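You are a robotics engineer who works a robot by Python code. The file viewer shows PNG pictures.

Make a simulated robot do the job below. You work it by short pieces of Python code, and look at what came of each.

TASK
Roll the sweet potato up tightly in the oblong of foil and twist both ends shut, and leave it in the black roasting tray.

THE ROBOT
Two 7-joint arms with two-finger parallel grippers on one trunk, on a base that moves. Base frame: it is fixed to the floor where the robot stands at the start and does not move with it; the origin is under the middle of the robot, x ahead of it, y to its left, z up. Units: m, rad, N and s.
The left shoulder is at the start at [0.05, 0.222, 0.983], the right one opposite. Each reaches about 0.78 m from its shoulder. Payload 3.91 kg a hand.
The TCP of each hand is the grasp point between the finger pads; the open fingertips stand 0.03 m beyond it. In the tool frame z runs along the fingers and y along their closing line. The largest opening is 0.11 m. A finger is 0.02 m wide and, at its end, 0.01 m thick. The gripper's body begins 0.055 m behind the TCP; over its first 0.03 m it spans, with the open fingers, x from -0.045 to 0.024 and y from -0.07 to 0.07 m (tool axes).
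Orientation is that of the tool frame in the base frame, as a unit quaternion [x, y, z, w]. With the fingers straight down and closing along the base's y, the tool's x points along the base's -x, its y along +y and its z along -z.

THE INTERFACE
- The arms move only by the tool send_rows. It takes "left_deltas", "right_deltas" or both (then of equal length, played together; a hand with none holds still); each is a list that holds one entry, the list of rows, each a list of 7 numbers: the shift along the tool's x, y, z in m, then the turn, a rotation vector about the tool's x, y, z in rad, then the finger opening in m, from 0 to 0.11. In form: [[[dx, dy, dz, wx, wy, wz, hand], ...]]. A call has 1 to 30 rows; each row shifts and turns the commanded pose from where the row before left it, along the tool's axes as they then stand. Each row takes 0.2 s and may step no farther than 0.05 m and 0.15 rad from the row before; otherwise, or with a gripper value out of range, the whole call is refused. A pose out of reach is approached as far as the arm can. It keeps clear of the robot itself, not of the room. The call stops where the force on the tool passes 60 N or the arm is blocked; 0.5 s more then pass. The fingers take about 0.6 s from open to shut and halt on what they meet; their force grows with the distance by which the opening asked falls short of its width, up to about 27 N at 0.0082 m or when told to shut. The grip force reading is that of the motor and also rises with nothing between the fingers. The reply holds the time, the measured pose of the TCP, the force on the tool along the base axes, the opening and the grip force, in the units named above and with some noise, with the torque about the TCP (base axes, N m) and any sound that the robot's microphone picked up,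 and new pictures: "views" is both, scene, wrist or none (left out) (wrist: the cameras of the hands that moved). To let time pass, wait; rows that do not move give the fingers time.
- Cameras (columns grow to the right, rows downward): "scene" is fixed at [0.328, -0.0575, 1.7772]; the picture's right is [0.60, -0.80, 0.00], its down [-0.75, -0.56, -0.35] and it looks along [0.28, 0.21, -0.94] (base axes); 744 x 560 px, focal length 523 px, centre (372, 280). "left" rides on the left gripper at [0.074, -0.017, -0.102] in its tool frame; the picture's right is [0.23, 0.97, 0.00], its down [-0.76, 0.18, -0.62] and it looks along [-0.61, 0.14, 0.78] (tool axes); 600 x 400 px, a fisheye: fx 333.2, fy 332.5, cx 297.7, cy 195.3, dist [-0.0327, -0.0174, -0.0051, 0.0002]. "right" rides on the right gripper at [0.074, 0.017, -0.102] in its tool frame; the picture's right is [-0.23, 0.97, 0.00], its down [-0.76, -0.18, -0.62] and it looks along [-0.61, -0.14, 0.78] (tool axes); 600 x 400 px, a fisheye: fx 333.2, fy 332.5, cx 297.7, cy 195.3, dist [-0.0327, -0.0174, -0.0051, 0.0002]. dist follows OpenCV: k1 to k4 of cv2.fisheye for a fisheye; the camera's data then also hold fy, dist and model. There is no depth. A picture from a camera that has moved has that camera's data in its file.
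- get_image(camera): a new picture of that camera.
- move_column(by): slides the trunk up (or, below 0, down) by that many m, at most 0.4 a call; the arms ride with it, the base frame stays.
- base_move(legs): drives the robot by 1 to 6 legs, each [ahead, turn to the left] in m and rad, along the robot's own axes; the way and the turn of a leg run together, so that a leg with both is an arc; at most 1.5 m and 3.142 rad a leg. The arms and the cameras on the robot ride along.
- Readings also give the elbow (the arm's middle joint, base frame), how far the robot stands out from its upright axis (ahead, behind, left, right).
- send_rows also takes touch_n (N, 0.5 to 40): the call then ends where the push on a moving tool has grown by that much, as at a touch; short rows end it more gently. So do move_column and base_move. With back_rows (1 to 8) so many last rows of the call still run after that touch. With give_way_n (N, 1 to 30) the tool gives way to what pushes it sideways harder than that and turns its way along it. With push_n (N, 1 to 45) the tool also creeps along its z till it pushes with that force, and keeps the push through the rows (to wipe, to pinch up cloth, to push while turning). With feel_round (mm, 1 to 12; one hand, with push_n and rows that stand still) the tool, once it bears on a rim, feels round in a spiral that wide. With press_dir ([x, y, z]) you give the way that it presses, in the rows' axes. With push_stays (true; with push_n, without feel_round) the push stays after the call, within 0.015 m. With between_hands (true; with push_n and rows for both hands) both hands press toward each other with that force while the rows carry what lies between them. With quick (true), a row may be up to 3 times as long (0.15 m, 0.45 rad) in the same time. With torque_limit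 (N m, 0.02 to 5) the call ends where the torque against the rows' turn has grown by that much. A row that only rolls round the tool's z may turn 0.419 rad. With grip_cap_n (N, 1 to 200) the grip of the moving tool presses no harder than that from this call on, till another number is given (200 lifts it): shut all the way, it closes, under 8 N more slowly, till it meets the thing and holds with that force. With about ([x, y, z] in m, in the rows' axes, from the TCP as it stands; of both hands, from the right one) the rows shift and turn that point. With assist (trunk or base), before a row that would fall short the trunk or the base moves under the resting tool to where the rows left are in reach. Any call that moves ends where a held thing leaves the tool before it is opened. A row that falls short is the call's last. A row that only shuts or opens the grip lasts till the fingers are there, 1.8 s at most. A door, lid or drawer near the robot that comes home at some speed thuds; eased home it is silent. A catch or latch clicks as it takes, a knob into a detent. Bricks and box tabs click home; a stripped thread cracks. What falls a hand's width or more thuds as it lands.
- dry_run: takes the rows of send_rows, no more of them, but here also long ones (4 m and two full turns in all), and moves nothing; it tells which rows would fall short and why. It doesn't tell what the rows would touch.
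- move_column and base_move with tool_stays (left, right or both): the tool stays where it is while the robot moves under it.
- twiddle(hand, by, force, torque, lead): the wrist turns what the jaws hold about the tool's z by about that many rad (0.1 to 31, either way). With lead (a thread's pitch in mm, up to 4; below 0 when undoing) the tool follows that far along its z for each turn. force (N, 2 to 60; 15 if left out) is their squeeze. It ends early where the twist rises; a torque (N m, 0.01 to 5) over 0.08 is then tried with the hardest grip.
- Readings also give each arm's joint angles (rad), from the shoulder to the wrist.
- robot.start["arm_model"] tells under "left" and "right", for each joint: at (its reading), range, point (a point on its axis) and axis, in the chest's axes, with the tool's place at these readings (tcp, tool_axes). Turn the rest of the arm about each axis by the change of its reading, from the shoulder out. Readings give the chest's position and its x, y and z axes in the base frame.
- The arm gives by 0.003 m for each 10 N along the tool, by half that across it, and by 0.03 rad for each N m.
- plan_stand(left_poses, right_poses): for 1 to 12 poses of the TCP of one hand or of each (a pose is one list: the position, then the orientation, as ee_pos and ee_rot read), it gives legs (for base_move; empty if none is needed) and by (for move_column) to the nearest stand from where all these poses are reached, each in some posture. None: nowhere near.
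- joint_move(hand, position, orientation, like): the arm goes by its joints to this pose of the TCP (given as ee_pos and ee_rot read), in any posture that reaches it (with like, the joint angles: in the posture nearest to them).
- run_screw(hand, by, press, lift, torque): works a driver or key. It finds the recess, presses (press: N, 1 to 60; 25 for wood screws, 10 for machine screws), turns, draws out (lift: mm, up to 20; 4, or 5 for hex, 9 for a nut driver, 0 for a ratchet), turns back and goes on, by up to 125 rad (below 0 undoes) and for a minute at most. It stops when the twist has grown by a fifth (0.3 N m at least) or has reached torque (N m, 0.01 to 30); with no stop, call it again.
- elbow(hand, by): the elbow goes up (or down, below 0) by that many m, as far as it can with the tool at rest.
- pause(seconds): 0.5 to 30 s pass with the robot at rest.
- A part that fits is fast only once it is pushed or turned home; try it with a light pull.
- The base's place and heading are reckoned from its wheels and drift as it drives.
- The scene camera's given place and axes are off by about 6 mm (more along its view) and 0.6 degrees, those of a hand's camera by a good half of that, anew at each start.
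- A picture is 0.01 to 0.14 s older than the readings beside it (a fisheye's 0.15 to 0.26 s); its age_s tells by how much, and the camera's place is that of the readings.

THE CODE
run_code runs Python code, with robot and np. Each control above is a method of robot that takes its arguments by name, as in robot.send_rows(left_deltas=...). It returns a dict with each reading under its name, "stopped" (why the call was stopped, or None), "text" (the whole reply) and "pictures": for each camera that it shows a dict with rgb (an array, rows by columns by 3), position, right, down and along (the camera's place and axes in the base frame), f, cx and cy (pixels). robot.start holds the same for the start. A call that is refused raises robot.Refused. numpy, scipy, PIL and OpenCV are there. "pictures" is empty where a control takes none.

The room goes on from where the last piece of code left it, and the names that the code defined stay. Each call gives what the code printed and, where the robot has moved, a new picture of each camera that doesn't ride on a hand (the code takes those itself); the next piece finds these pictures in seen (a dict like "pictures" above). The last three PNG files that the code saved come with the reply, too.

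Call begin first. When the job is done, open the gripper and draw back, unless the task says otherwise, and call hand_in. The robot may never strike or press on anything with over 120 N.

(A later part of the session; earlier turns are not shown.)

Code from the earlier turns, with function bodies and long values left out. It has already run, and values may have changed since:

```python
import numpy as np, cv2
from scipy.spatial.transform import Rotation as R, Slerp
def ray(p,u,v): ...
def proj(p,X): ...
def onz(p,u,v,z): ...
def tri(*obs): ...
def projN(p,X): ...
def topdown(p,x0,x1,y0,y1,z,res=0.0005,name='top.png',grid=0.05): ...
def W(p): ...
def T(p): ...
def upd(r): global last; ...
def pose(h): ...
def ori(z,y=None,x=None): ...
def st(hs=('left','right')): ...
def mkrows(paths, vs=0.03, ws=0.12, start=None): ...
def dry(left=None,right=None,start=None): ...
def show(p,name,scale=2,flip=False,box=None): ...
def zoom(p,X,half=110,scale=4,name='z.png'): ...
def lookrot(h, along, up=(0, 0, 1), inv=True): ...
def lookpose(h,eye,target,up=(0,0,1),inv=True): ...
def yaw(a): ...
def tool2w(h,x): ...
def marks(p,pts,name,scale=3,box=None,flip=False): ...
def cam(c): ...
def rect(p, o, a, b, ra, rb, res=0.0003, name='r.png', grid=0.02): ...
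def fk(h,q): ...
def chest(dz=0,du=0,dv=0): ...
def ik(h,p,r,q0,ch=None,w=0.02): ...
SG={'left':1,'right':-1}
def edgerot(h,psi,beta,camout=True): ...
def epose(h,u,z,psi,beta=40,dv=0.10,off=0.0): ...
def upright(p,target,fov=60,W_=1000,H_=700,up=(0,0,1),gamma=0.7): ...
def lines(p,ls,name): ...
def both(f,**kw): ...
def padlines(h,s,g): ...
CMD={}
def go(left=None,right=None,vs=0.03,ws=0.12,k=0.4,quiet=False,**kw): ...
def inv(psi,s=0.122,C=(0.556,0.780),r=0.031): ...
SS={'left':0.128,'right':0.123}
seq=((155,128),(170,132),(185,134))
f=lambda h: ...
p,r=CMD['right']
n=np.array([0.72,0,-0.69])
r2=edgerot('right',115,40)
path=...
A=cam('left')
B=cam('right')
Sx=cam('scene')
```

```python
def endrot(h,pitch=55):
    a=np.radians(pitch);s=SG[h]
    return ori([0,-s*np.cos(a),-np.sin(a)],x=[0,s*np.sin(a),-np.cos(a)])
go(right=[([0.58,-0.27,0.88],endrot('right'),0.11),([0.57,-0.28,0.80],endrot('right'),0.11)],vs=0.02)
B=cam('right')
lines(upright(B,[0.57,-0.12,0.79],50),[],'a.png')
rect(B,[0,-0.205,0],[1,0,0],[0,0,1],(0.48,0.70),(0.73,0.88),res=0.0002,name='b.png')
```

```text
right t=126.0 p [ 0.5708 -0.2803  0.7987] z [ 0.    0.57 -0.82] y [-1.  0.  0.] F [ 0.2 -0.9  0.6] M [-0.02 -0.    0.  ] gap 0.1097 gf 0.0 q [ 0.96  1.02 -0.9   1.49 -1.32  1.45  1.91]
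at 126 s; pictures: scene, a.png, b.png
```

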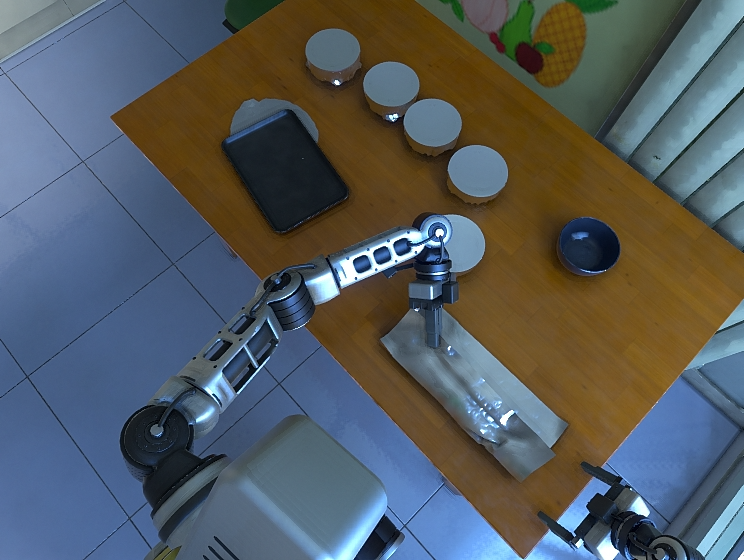

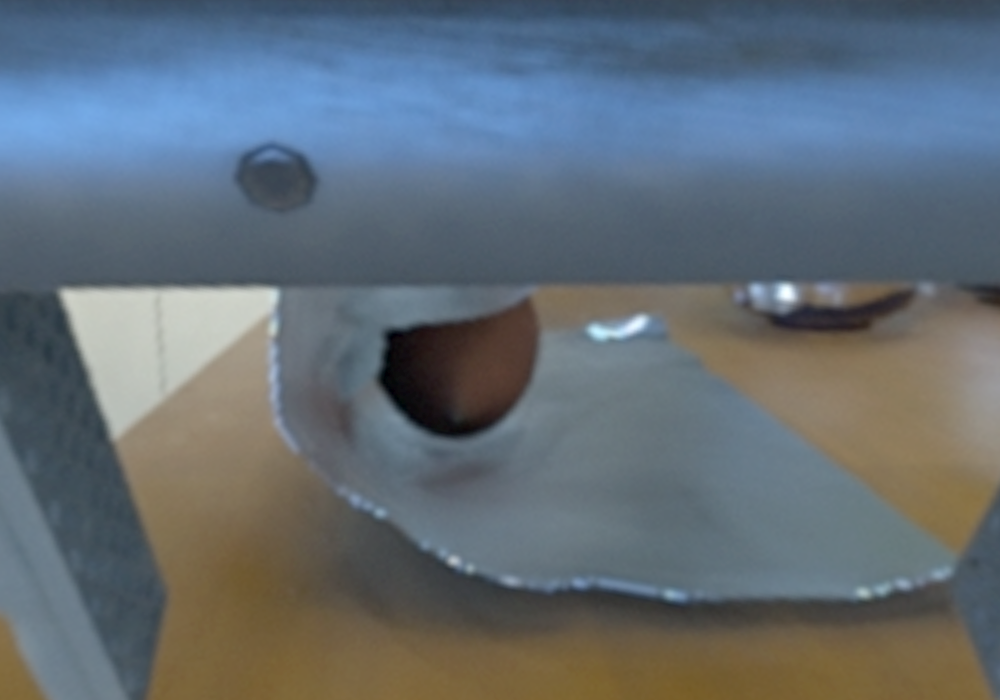

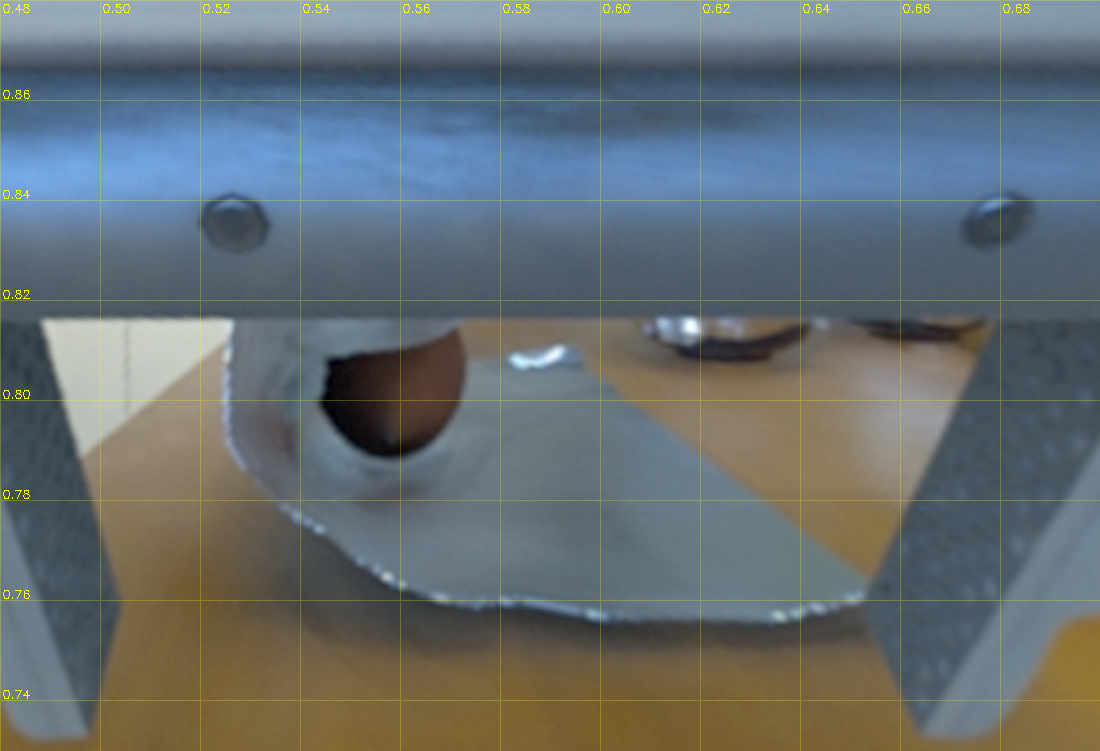

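```python
go(right=[([0.57,-0.275,0.795],endrot('right',36),0.11)],vs=0.02)
B=cam('right')
rect(B,[0,-0.205,0],[1,0,0],[0,0,1],(0.48,0.70),(0.73,0.88),res=0.00025,name='a.png')
p,r=CMD['left'];n=np.array([0.72,0,-0.69])
go(left=[(p+0.008*n,r,0.02,3),(None,None,0.02,3)],vs=0.006,ws=0.05)
B=cam('right')
rect(B,[0,-0.205,0],[1,0,0],[0,0,1],(0.48,0.70),(0.73,0.88),res=0.00025,name='b.png')
A=cam('left');lines(upright(A,[0.57,0.02,0.79],80),[],'c.png')
```

```text
right t=127.0 p [ 0.5699 -0.2763  0.7952] z [ 0.    0.81 -0.58] y [-1.  0.  0.] F [-0.4 -0.1 -0.3] M [-0.01 -0.01  0.02] gap 0.1097 gf 0.1 q [ 0.81  1.   -0.8   1.34 -1.03  1.42  1.68]
left t=128.3 p [0.6071 0.0959 0.8206] z [-0.53 -0.64 -0.55] y [ 0.72  0.   -0.7 ] F [-0.7 -0.   0.2] M [0.03 0.01 0.  ] gap 0.0198 gf 0.2 q [ 1.23  0.27 -1.    0.66 -1.19  1.91  2.34]
at 128 s; pictures: scene, a.png, b.png, c.png
```

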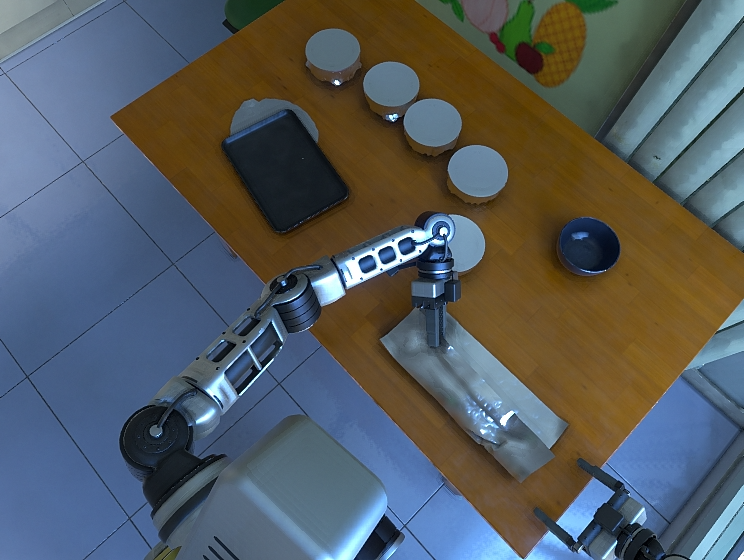

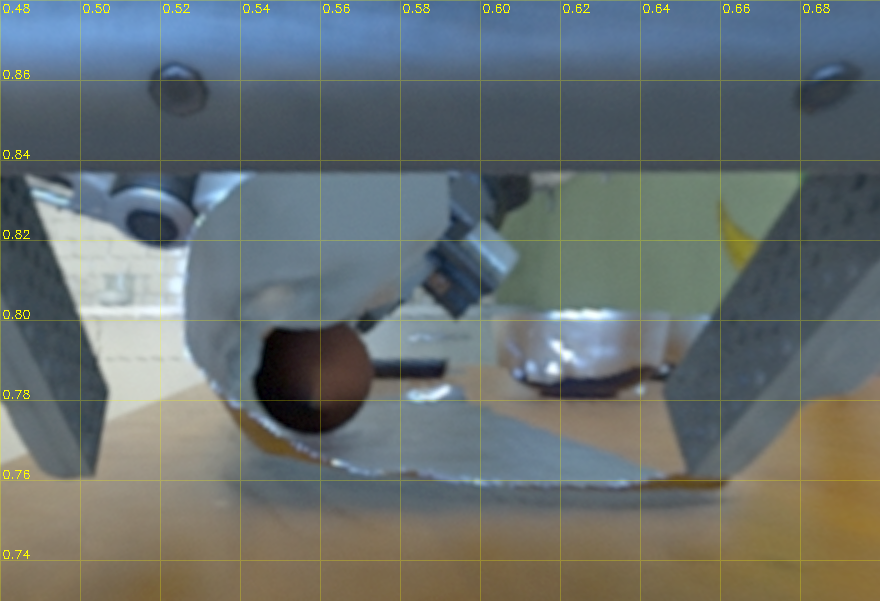

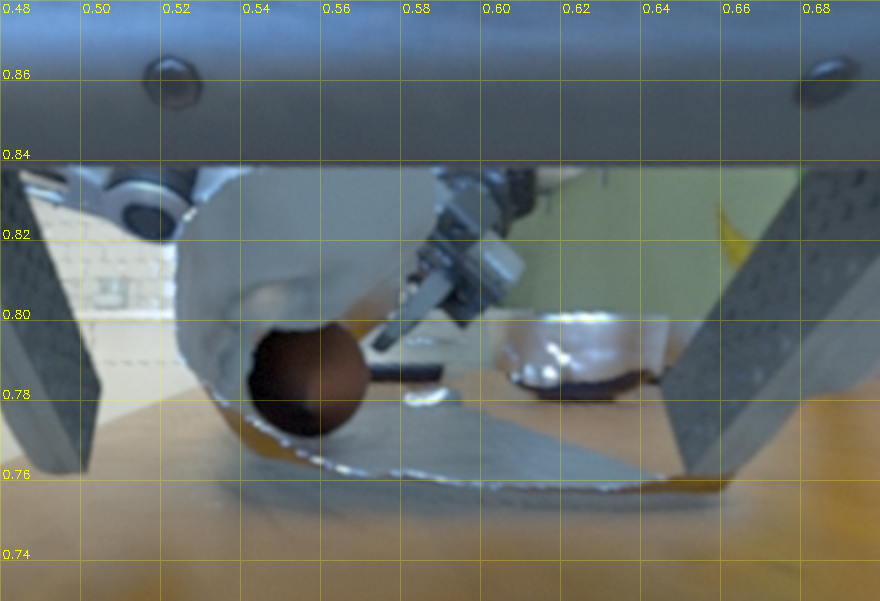

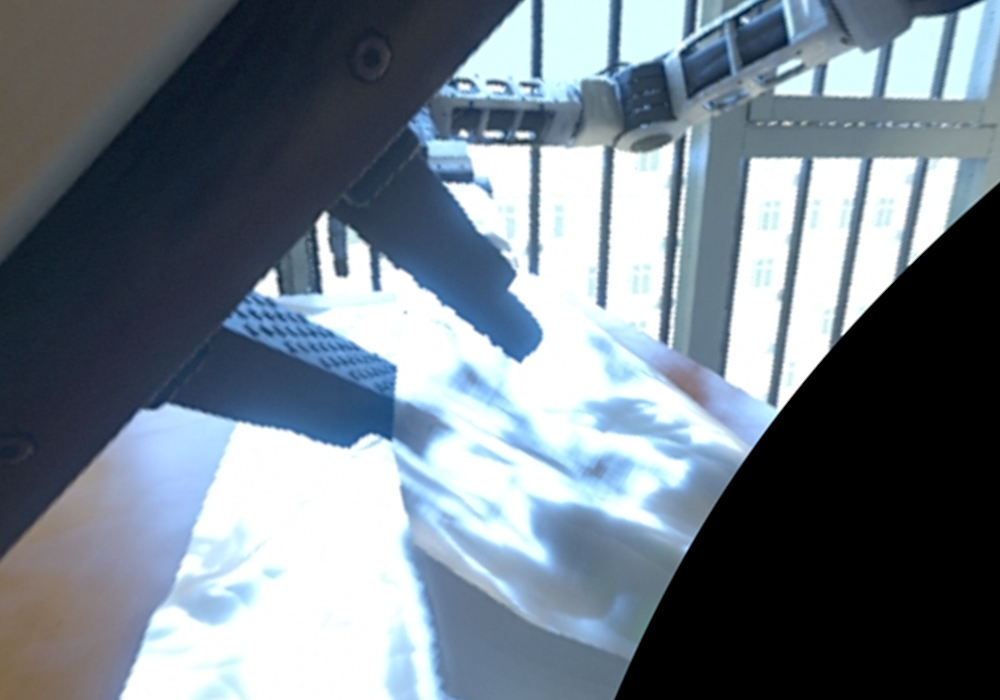

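```python
p=p;r2=edgerot('left',115,40)
path=[(p+0.008*n+np.array([0.010,0.012,0.008]),r,0.02),(p+np.array([0.03,0.02,0.02]),r2,0.02),(p+np.array([0.035,0.04,0.07]),r2,0.02)]
go(left=path,vs=0.006,ws=0.05)
go(left=[([0.57,0.23,0.89],endrot('left',45),0.11),([0.565,0.25,0.805],endrot('left',30),0.11)],right=[(None,None),([0.57,-0.29,0.805],endrot('right',28),0.11)],vs=0.02)
A=cam('left');B=cam('right')
rect(B,[0,-0.205,0],[1,0,0],[0,0,1],(0.48,0.70),(0.73,0.88),res=0.00025,name='a.png')
rect(A,[0,0.16,0],[1,0,0],[0,0,1],(0.48,0.70),(0.73,0.88),res=0.00025,name='b.png')
Sx=cam('scene');topdown(Sx,0.40,0.72,-0.30,0.25,0.78,res=0.0005,name='c.png')
```

```text
left t=132.8 p [0.6355 0.135  0.8964] z [-0.33 -0.64 -0.69] y [ 0.9   0.   -0.43] F [ 0.7 -0.2  0.2] M [-0.01 -0.02 -0.03] gap 0.0198 gf 0.1 q [ 1.35  0.42 -0.96  0.85 -1.24  1.84  2.27]
left t=135.5 p [0.5644 0.2507 0.8074] z [-0.   -0.87 -0.5 ] y [ 1. -0. -0.] F [0.  0.5 0.3] M [0.   0.   0.02] gap 0.1097 gf 0.0 q [ 0.72  0.97 -0.7   1.4  -0.99  1.4   1.72]
right t=135.5 p [ 0.5699 -0.2893  0.805 ] z [-0.01  0.88 -0.47] y [-1.   -0.01  0.  ] F [ 0.1  0.1 -0.6] M [0.01 0.   0.  ] gap 0.1097 gf 0.0 q [ 0.78  0.99 -0.75  1.24 -0.91  1.49  1.59]
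at 135 s; pictures: scene, a.png, b.png, c.png
```

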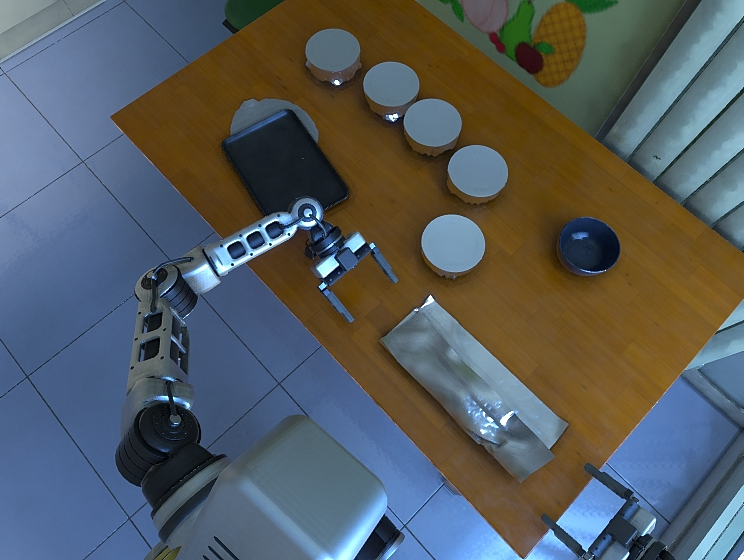

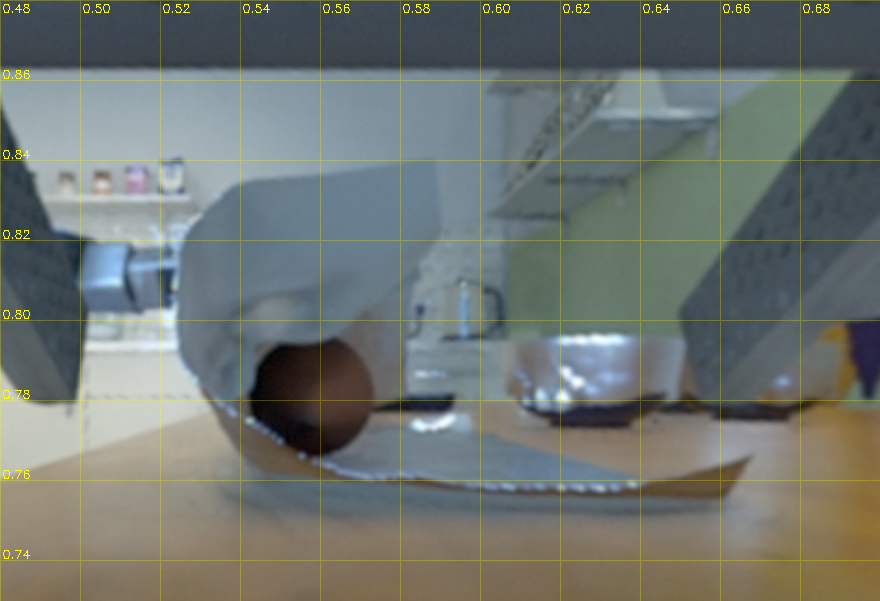

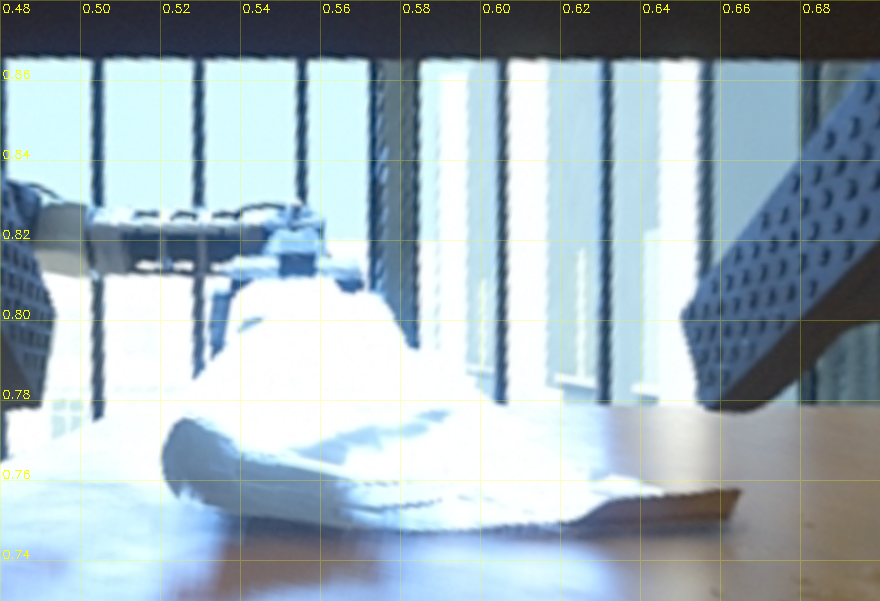

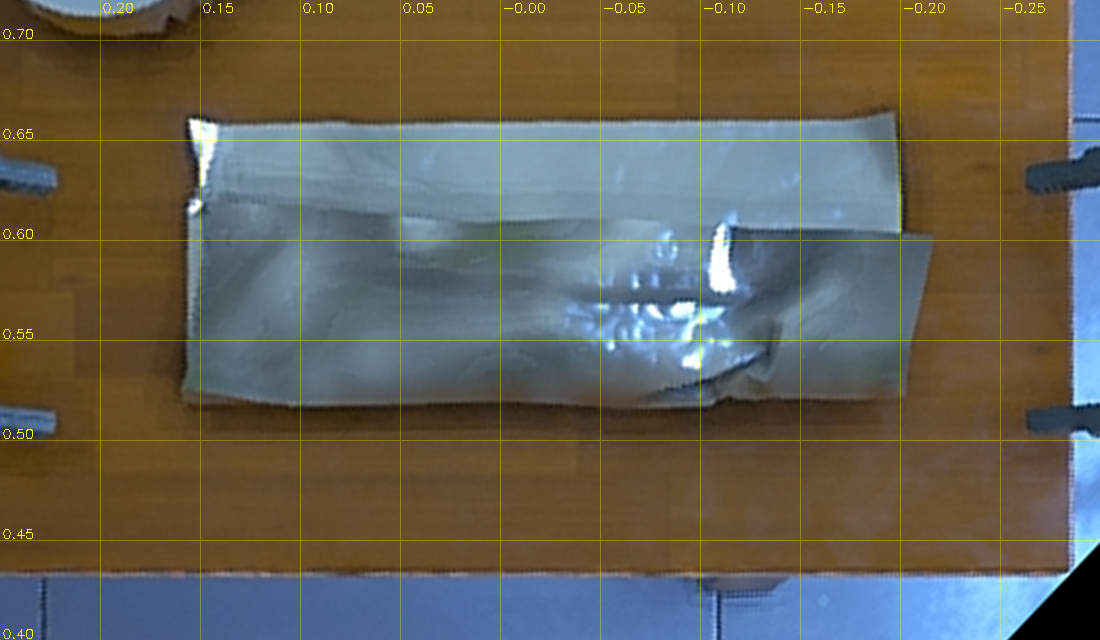

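```python
def rollrot(phi,xs=-1,lean=0):
    # fingers close along u; phi>0 leans the hand away from the robot; xs: side of the camera; lean>0 leans the hand toward +v
    return R.from_euler('y',phi,degrees=True)*R.from_euler('x',-lean,degrees=True)*ori([0,0,-1],x=[0,xs,0])
def tip(p,r): return np.array(p,float)-0.03*r.as_matrix()[:,2],r
R0_=rollrot(0)
go(right=[([0.57,-0.27,0.90],endrot('right',50),0.085),([0.553,-0.10,0.91],R0_,0.085),(*tip([0.553,-0.020,0.84],R0_),0.085)],vs=0.02)
B=cam('right');show(B,'a.png',1.5)
go(right=[(*tip([0.5525,-0.020,0.80],R0_),0.082),(*tip([0.5535,-0.020,0.766],R0_),0.080)],vs=0.005)
B=cam('right');show(B,'b.png',1.5)
Sx=cam('scene');topdown(Sx,0.40,0.72,-0.30,0.25,0.78,res=0.0005,name='c.png')
```

```text
right t=139.8 p [ 0.5512 -0.0204  0.8708] z [ 0.  0. -1.] y [-1.  0.  0.] F [ 0.4  0.6 -0.1] M [-0.02 -0.    0.02] gap 0.0844 gf 0.0 q [ 1.58  0.27 -1.46  1.52 -1.57  1.69  2.82]
right t=143.3 p [ 0.554  -0.02    0.7948] z [ 0.  0. -1.] y [-1. -0. -0.] F [0.8 0.1 0.5] M [ 0.03  0.02 -0.01] gap 0.0807 gf 0.1 q [ 1.46  0.28 -1.54  1.51 -1.68  1.56  2.8 ]
at 143 s; pictures: scene, a.png, b.png, c.png
```

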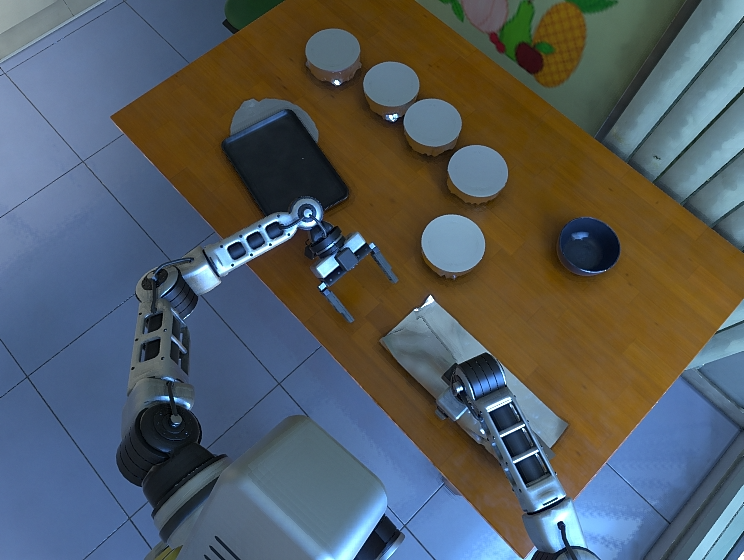

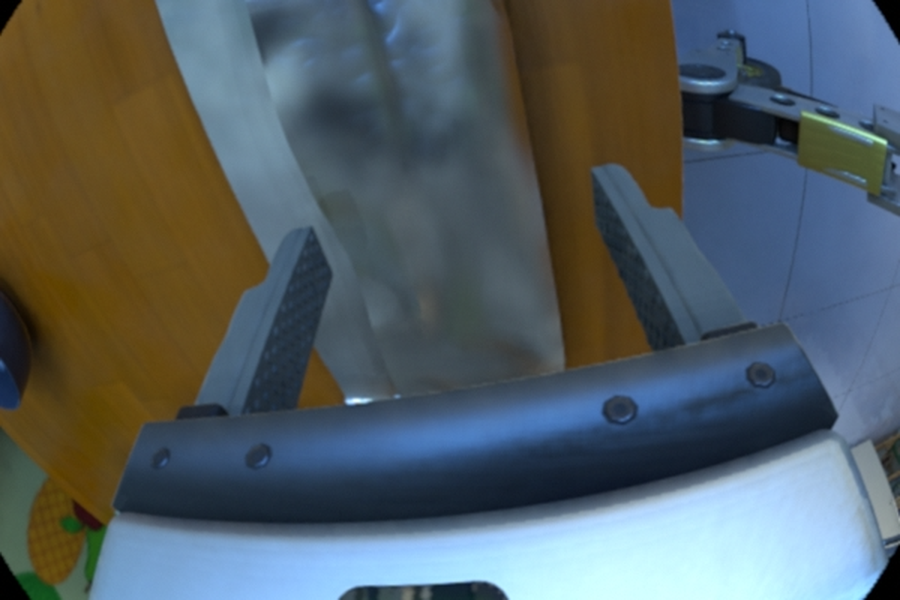

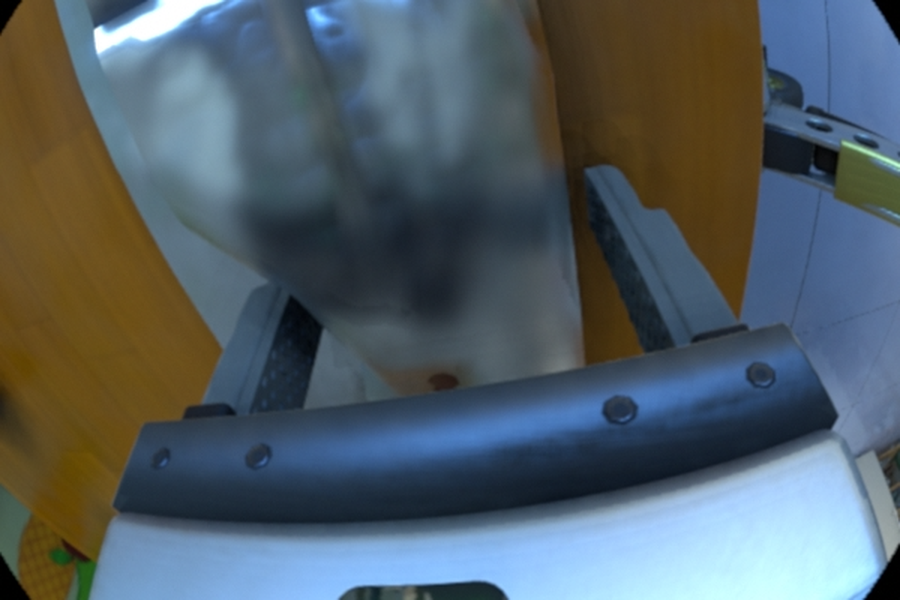

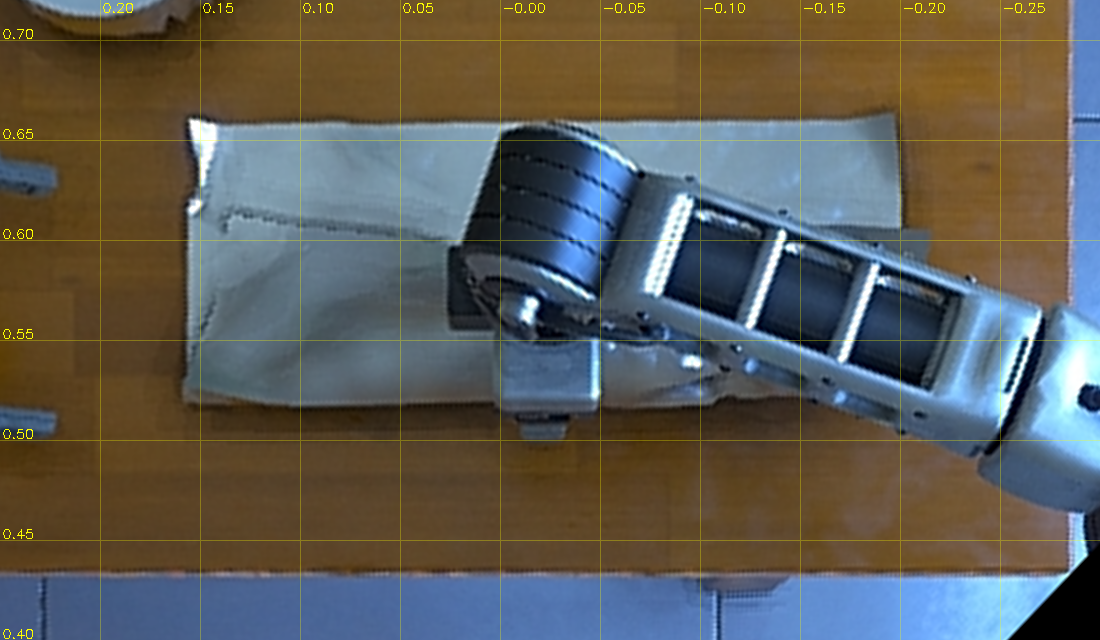

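```python
print(proj(B,[0.558,0.055,0.776])*1.5, onz(B,443/1.5,382/1.5,0.78),onz(B,443/1.5,382/1.5,0.79),onz(B,443/1.5,382/1.5,0.80))
lines(upright(B,[0.57,0.03,0.78],40),[],'a.png')
go(left=[([0.575,0.22,0.86],endrot('left',55),0.11),([0.575,0.135,0.85],endrot('left',75),0.11)],vs=0.02)
A=cam('left');lines(upright(A,[0.57,0.05,0.78],60),[],'b.png')
```

```text
[487.337  405.8135] [0.57   0.0332 0.78  ] [0.5672 0.022  0.79  ] [0.5645 0.0108 0.8   ]
left t=145.7 p [0.5753 0.1327 0.8499] z [ 0.01 -0.26 -0.97] y [1.   0.   0.01] F [-0.2 -0.5  0.3] M [-0.    0.02  0.01] gap 0.1097 gf 0.0 q [ 1.25  0.65 -1.07  1.65 -1.66  1.67  2.51]
at 146 s; pictures: scene, a.png, b.png
```

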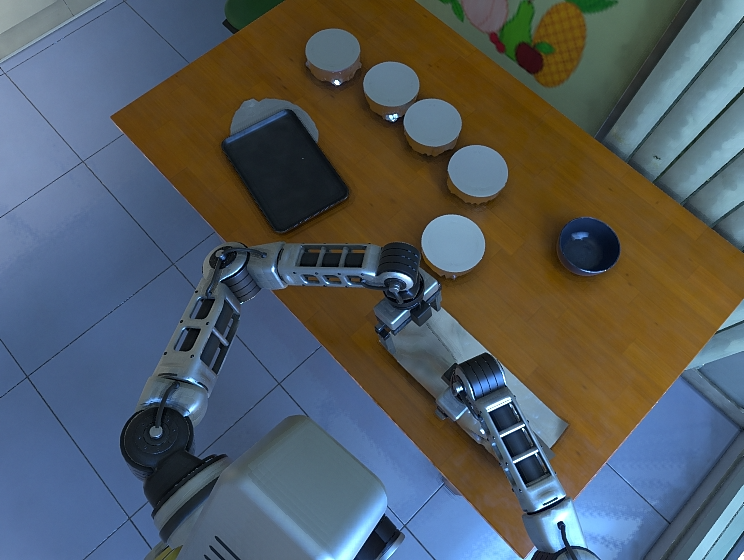

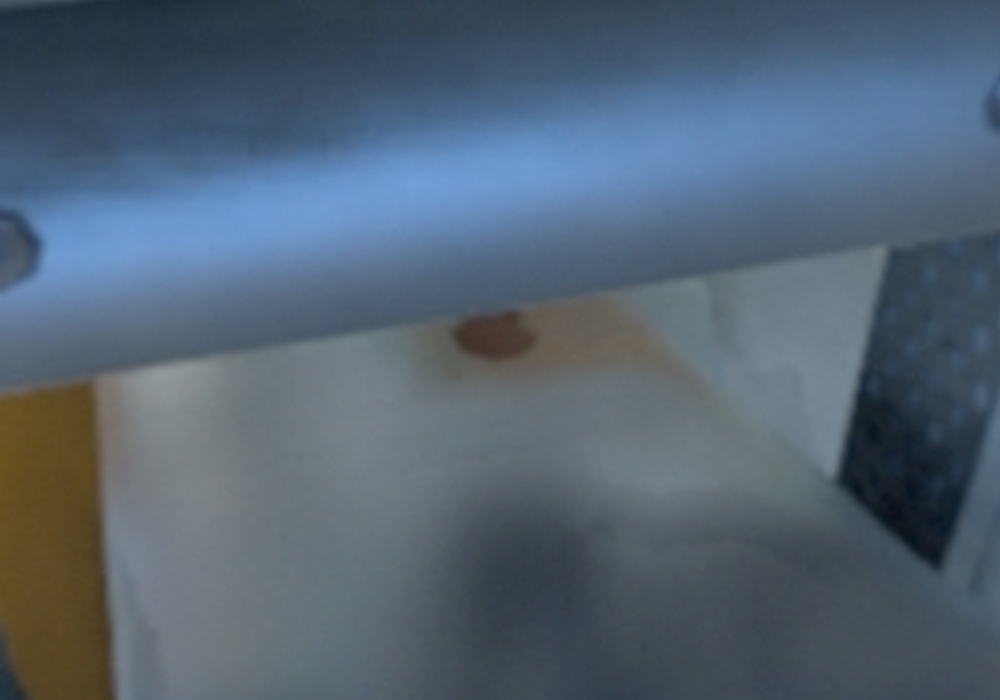

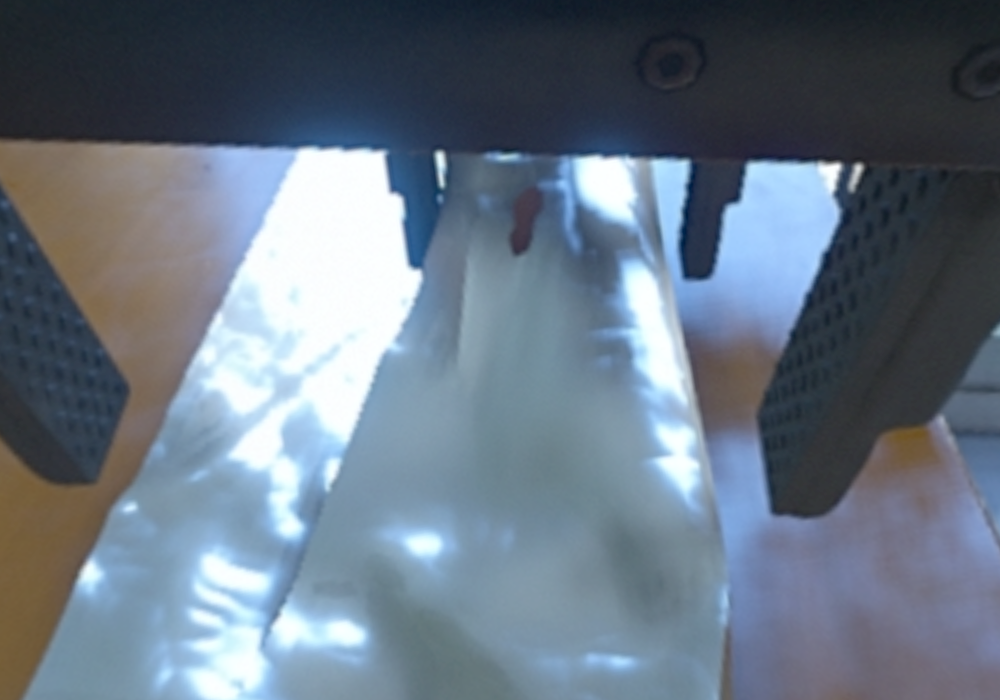

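```python
go(right=[(*tip([0.556,-0.020,0.766],R0_),0.070,3),(None,None,0.05,4)],grip_cap_n=10)
A=cam('left');lines(upright(A,[0.57,0.05,0.78],60),[],'a.png')
go(right=[(None,None,0.085,3),(*tip([0.556,-0.020,0.84],R0_),0.085)],vs=0.01)
A=cam('left');lines(upright(A,[0.57,0.05,0.78],60),[],'b.png')
B=cam('right');show(B,'c.png',1.5)
```

```text
right t=148.1 p [ 0.5554 -0.0205  0.7954] z [ 0.  0. -1.] y [-1. -0. -0.] F [-0.1 -0.2 -0.9] M [-0.01 -0.02 -0.02] gap 0.0648 gf 8.5 q [ 1.46  0.27 -1.54  1.5  -1.68  1.56  2.79]
right t=150.9 p [ 0.5573 -0.0194  0.869 ] z [ 0.  0. -1.] y [-1.  0.  0.] F [-0.3  1.   0.1] M [-0.03 -0.02  0.  ] gap 0.0847 gf 0.1 q [ 1.58  0.26 -1.45  1.49 -1.57  1.69  2.8 ]
at 151 s; pictures: scene, a.png, b.png, c.png
```

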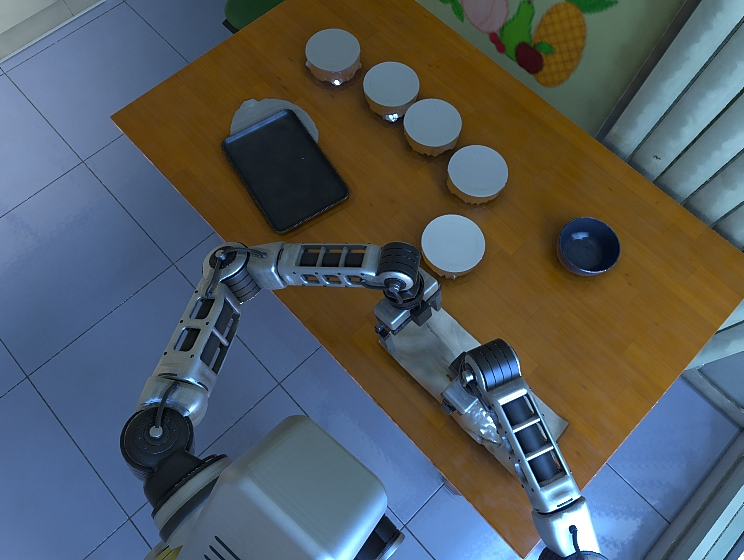

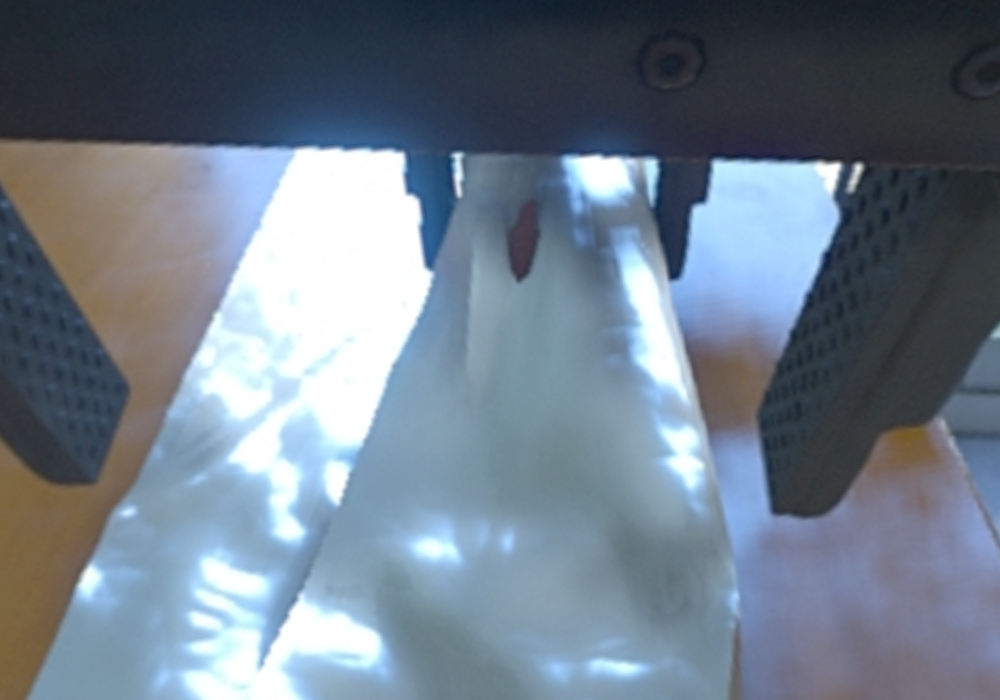

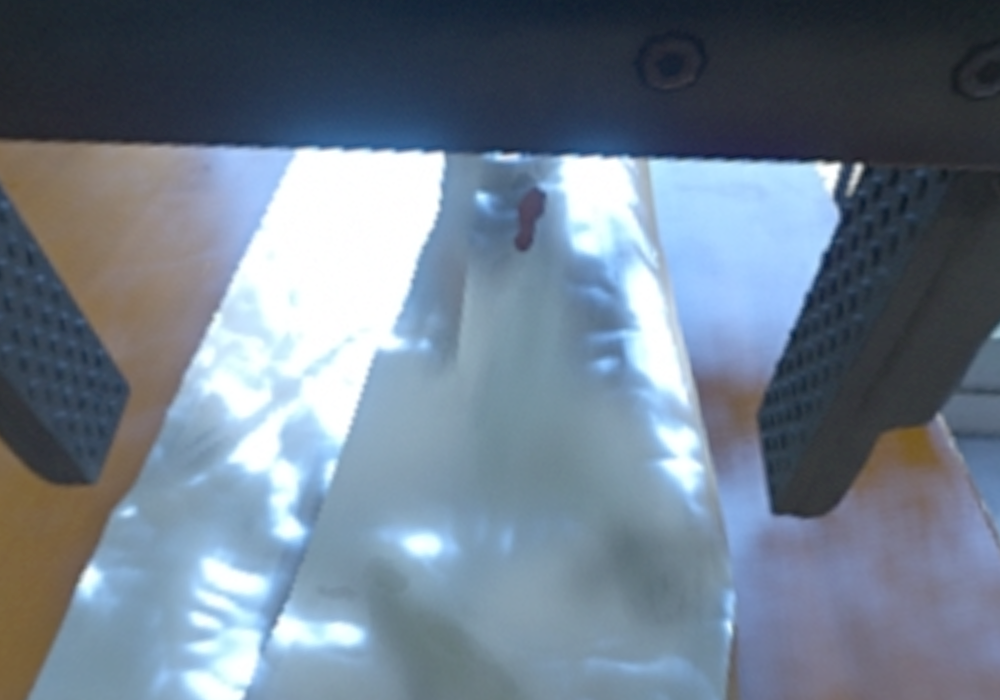

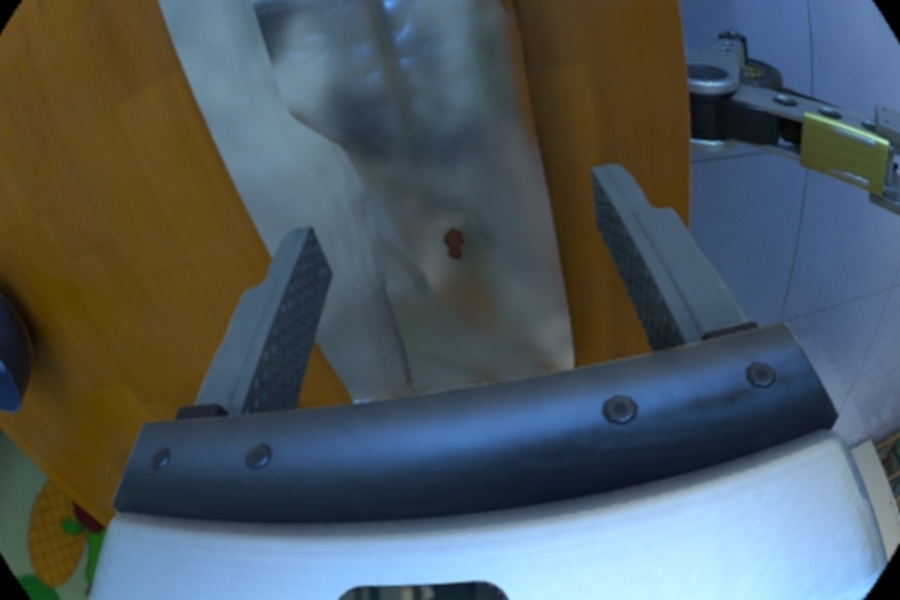

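```python
go(left=[([0.56,0.22,0.88],endrot('left',60),0.11)],right=[(*tip([0.551,-0.062,0.85],R0_),0.084)],vs=0.02)
go(right=[(*tip([0.551,-0.062,0.80],R0_),0.082),(*tip([0.552,-0.062,0.764],R0_),0.078),(*tip([0.556,-0.062,0.764],R0_),0.056,4),(None,None,0.056,2)],vs=0.005)
go(right=[(None,None,0.08,3),(*tip([0.556,-0.062,0.86],R0_),0.08),(*tip([0.556,-0.13,0.87],R0_),0.08)],vs=0.012)
B=cam('right');show(B,'a.png',1.5)
```

```text
left t=152.3 p [0.5614 0.2212 0.8813] z [-0.   -0.5  -0.87] y [ 1. -0.  0.] F [ 0.7 -0.8  0.5] M [ 0.03  0.02 -0.02] gap 0.1097 gf 0.1 q [ 1.13  0.94 -0.87  1.67 -1.38  1.6   2.25]
right t=152.3 p [ 0.5508 -0.0624  0.881 ] z [ 0.  0. -1.] y [-1.  0.  0.] F [-0.2  0.3  1.1] M [ 0.    0.   -0.02] gap 0.0847 gf 0.1 q [ 1.59  0.4  -1.43  1.61 -1.54  1.72  2.78]
right t=157.7 p [ 0.5541 -0.0616  0.7932] z [ 0.  0. -1.] y [-1.  0. -0.] F [ 0.1 -0.4 -0.8] M [-0.01  0.03  0.01] gap 0.0559 gf 0.1 q [ 1.45  0.4  -1.52  1.59 -1.68  1.57  2.76]
right t=162.1 p [ 0.5562 -0.1304  0.9006] z [-0.  0. -1.] y [-1.  0.  0.] F [-0.1  0.3 -0.4] M [0.02 0.   0.  ] gap 0.0798 gf 0.0 q [ 1.63  0.59 -1.42  1.66 -1.5   1.75  2.66]
at 162 s; pictures: scene, a.png
```

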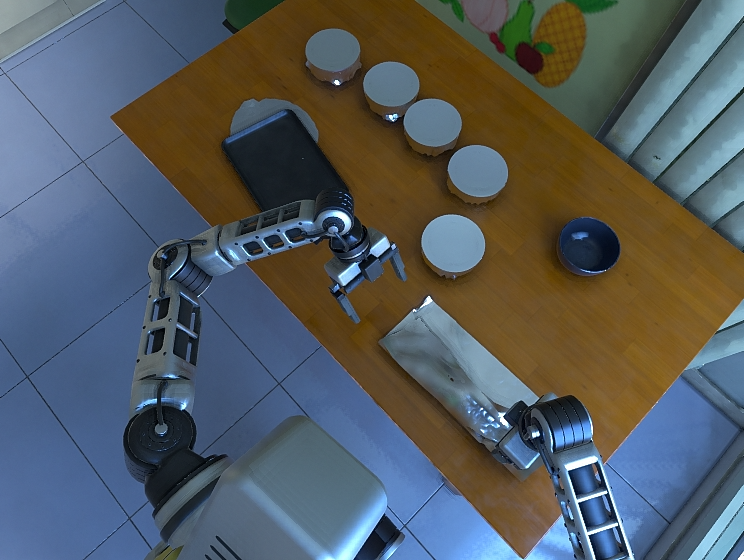

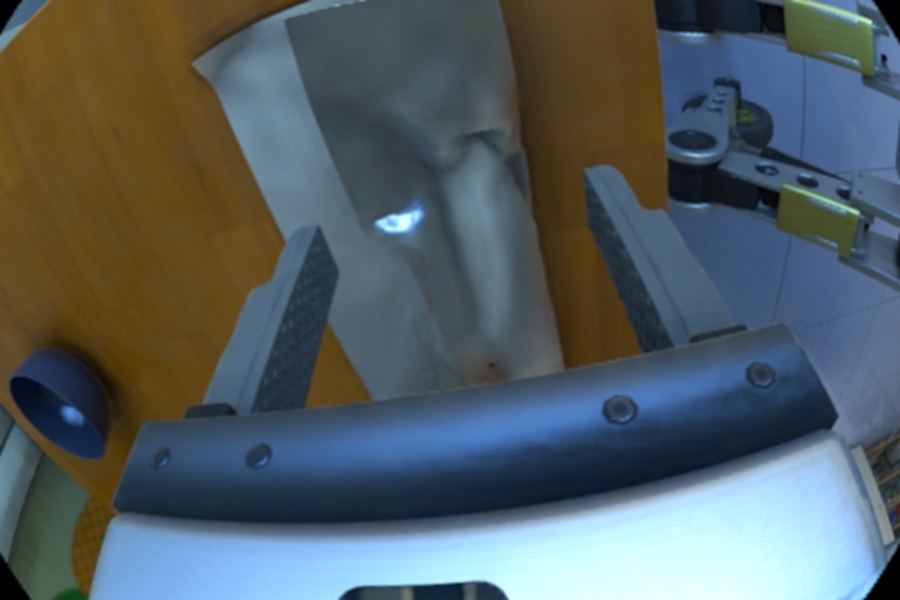

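```python
go(right=[(*tip([0.543,-0.115,0.85],R0_),0.088),(*tip([0.543,-0.115,0.765],R0_),0.088),(*tip([0.547,-0.115,0.765],R0_),0.07,3),(*tip([0.549,-0.115,0.765],R0_),0.09,3),(*tip([0.549,-0.115,0.86],R0_),0.09)],vs=0.008)
go(right=[([0.57,-0.25,0.89],endrot('right',50),0.11),([0.57,-0.29,0.805],endrot('right',28),0.11)],vs=0.025)
B=cam('right')
rect(B,[0,-0.205,0],[1,0,0],[0,0,1],(0.48,0.70),(0.73,0.88),res=0.00025,name='a.png')
Sx=cam('scene');topdown(Sx,0.40,0.72,-0.30,0.25,0.77,res=0.0005,name='c.png')
```

```text
right t=169.7 p [ 0.5489 -0.1139  0.8901] z [ 0. -0. -1.] y [-1.  0. -0.] F [ 0.3 -0.7  0.4] M [-0.01 -0.02  0.  ] gap 0.09 gf 0.1 q [ 1.59  0.56 -1.42  1.69 -1.53  1.73  2.71]
right t=172.1 p [ 0.5685 -0.2872  0.8079] z [-0.    0.88 -0.47] y [-1. -0.  0.] F [-0.1  0.3  0. ] M [0.03 0.01 0.  ] gap 0.1094 gf 0.1 q [ 0.95  1.06 -1.06  1.25 -0.74  1.39  1.52]
at 172 s; pictures: scene, a.png, c.png
```

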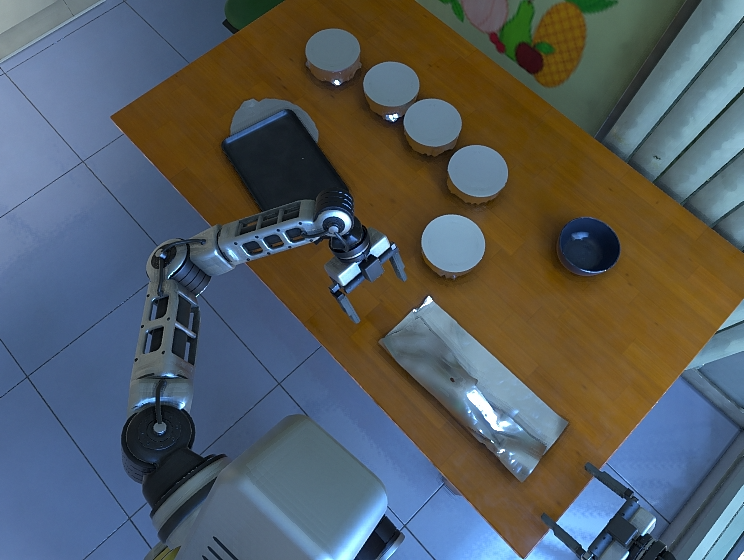

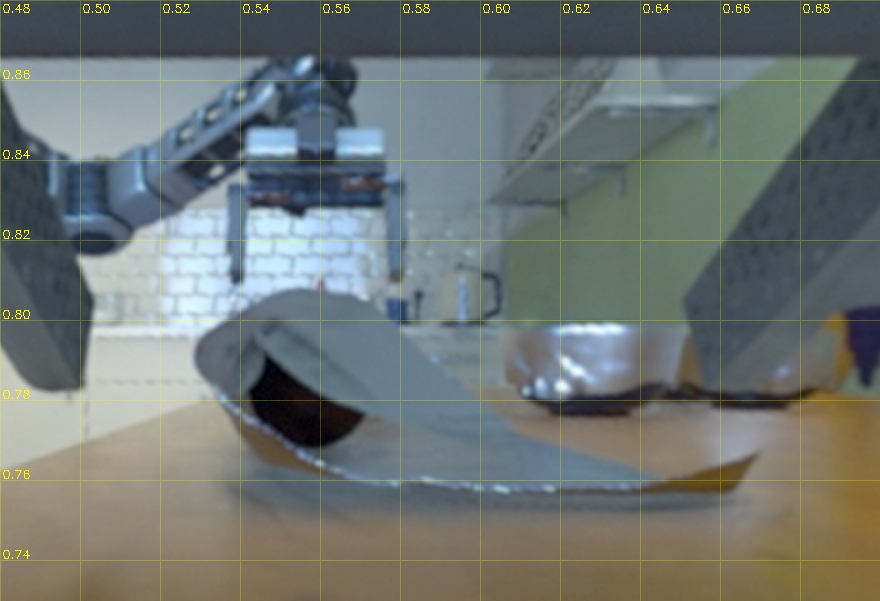

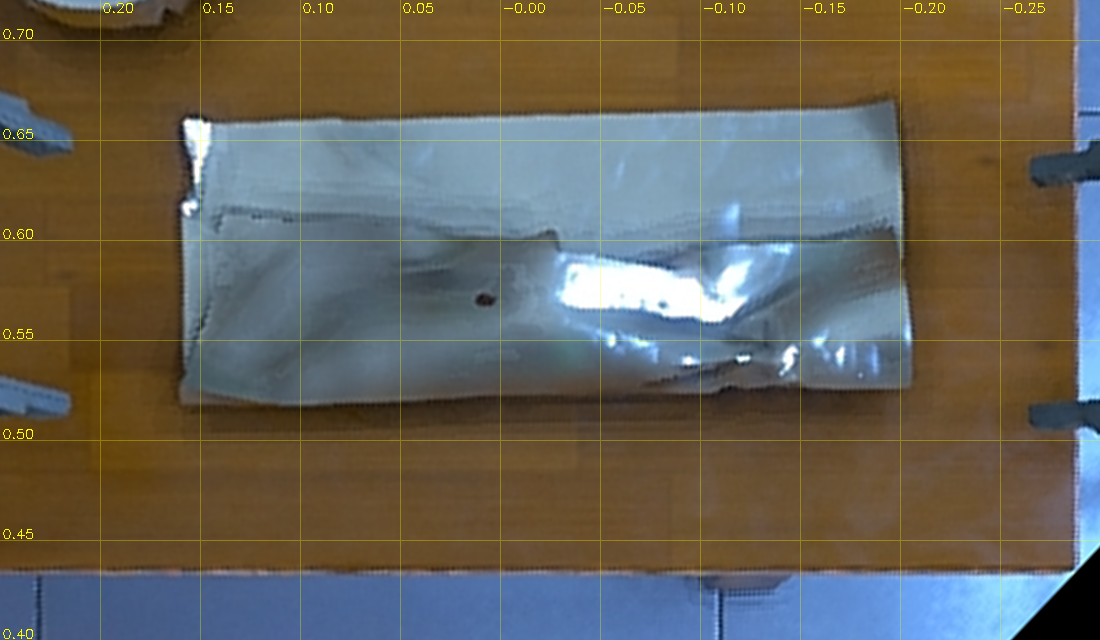

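```python
go(left=[([0.50,0.28,0.93],endrot('left',75),0.07)],right=[([0.57,-0.27,0.90],endrot('right',50),0.09)],vs=0.025)
go(right=[([0.555,-0.10,0.91],R0_,0.10),(*tip([0.559,-0.020,0.84],R0_),0.10)],vs=0.025)
go(right=[(*tip([0.559,-0.020,0.766],R0_),0.098),(*tip([0.557,-0.020,0.766],R0_),0.070,3),(None,None,0.05,4)],vs=0.01,grip_cap_n=12)
B=cam('right');show(B,'a.png',1.3)
go(right=[(*tip([0.56,-0.022,0.770],R0_),0.05,2),(*tip([0.60,-0.06,0.770],R0_),0.05),(*tip([0.60,-0.06,0.770],yaw(45)*R0_),0.05)],vs=0.008,ws=0.07)
Sx=cam('scene');topdown(Sx,0.33,0.90,-0.33,0.30,0.76,res=0.0006,name='c.png')
```

```text
left t=173.5 p [0.5013 0.2798 0.9289] z [ 0.   -0.26 -0.97] y [1. 0. 0.] F [-0.3 -0.4  0.5] M [-0.01 -0.01  0.  ] gap 0.0746 gf 0.1 q [ 1.23  1.13 -0.84  1.89 -1.38  1.83  2.35]
right t=173.5 p [ 0.5687 -0.2693  0.8994] z [ 0.01  0.64 -0.77] y [-1.  0. -0.] F [-0.4  0.4 -0.2] M [0.02 0.01 0.01] gap 0.0918 gf 0.0 q [ 1.29  1.09 -1.11  1.51 -1.08  1.49  2.  ]
right t=176.2 p [ 0.5593 -0.0198  0.8714] z [-0.  0. -1.] y [-1.  0.  0.] F [-0.1 -0.1  0.2] M [ 0.02  0.01 -0.01] gap 0.0995 gf 0.0 q [ 1.61  0.27 -1.49  1.48 -1.54  1.66  2.79]
right t=180.9 p [ 0.558  -0.0202  0.7955] z [-0.  0. -1.] y [-1.  0.  0.] F [-0.3  0.1 -0.2] M [0.01 0.   0.  ] gap 0.0646 gf 10.3 q [ 1.48  0.27 -1.57  1.49 -1.65  1.54  2.79]
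right t=186.1 p [ 0.5994 -0.0608  0.8008] z [-0. -0. -1.] y [-0.71 -0.71  0.  ] F [-0.2 -0.1 -2. ] M [ 0.04 -0.01  0.01] gap 0.0642 gf 11.0 q [ 1.5   0.32 -1.57  1.36 -1.63  1.54  1.83]
at 186 s; pictures: scene, a.png, c.png
```

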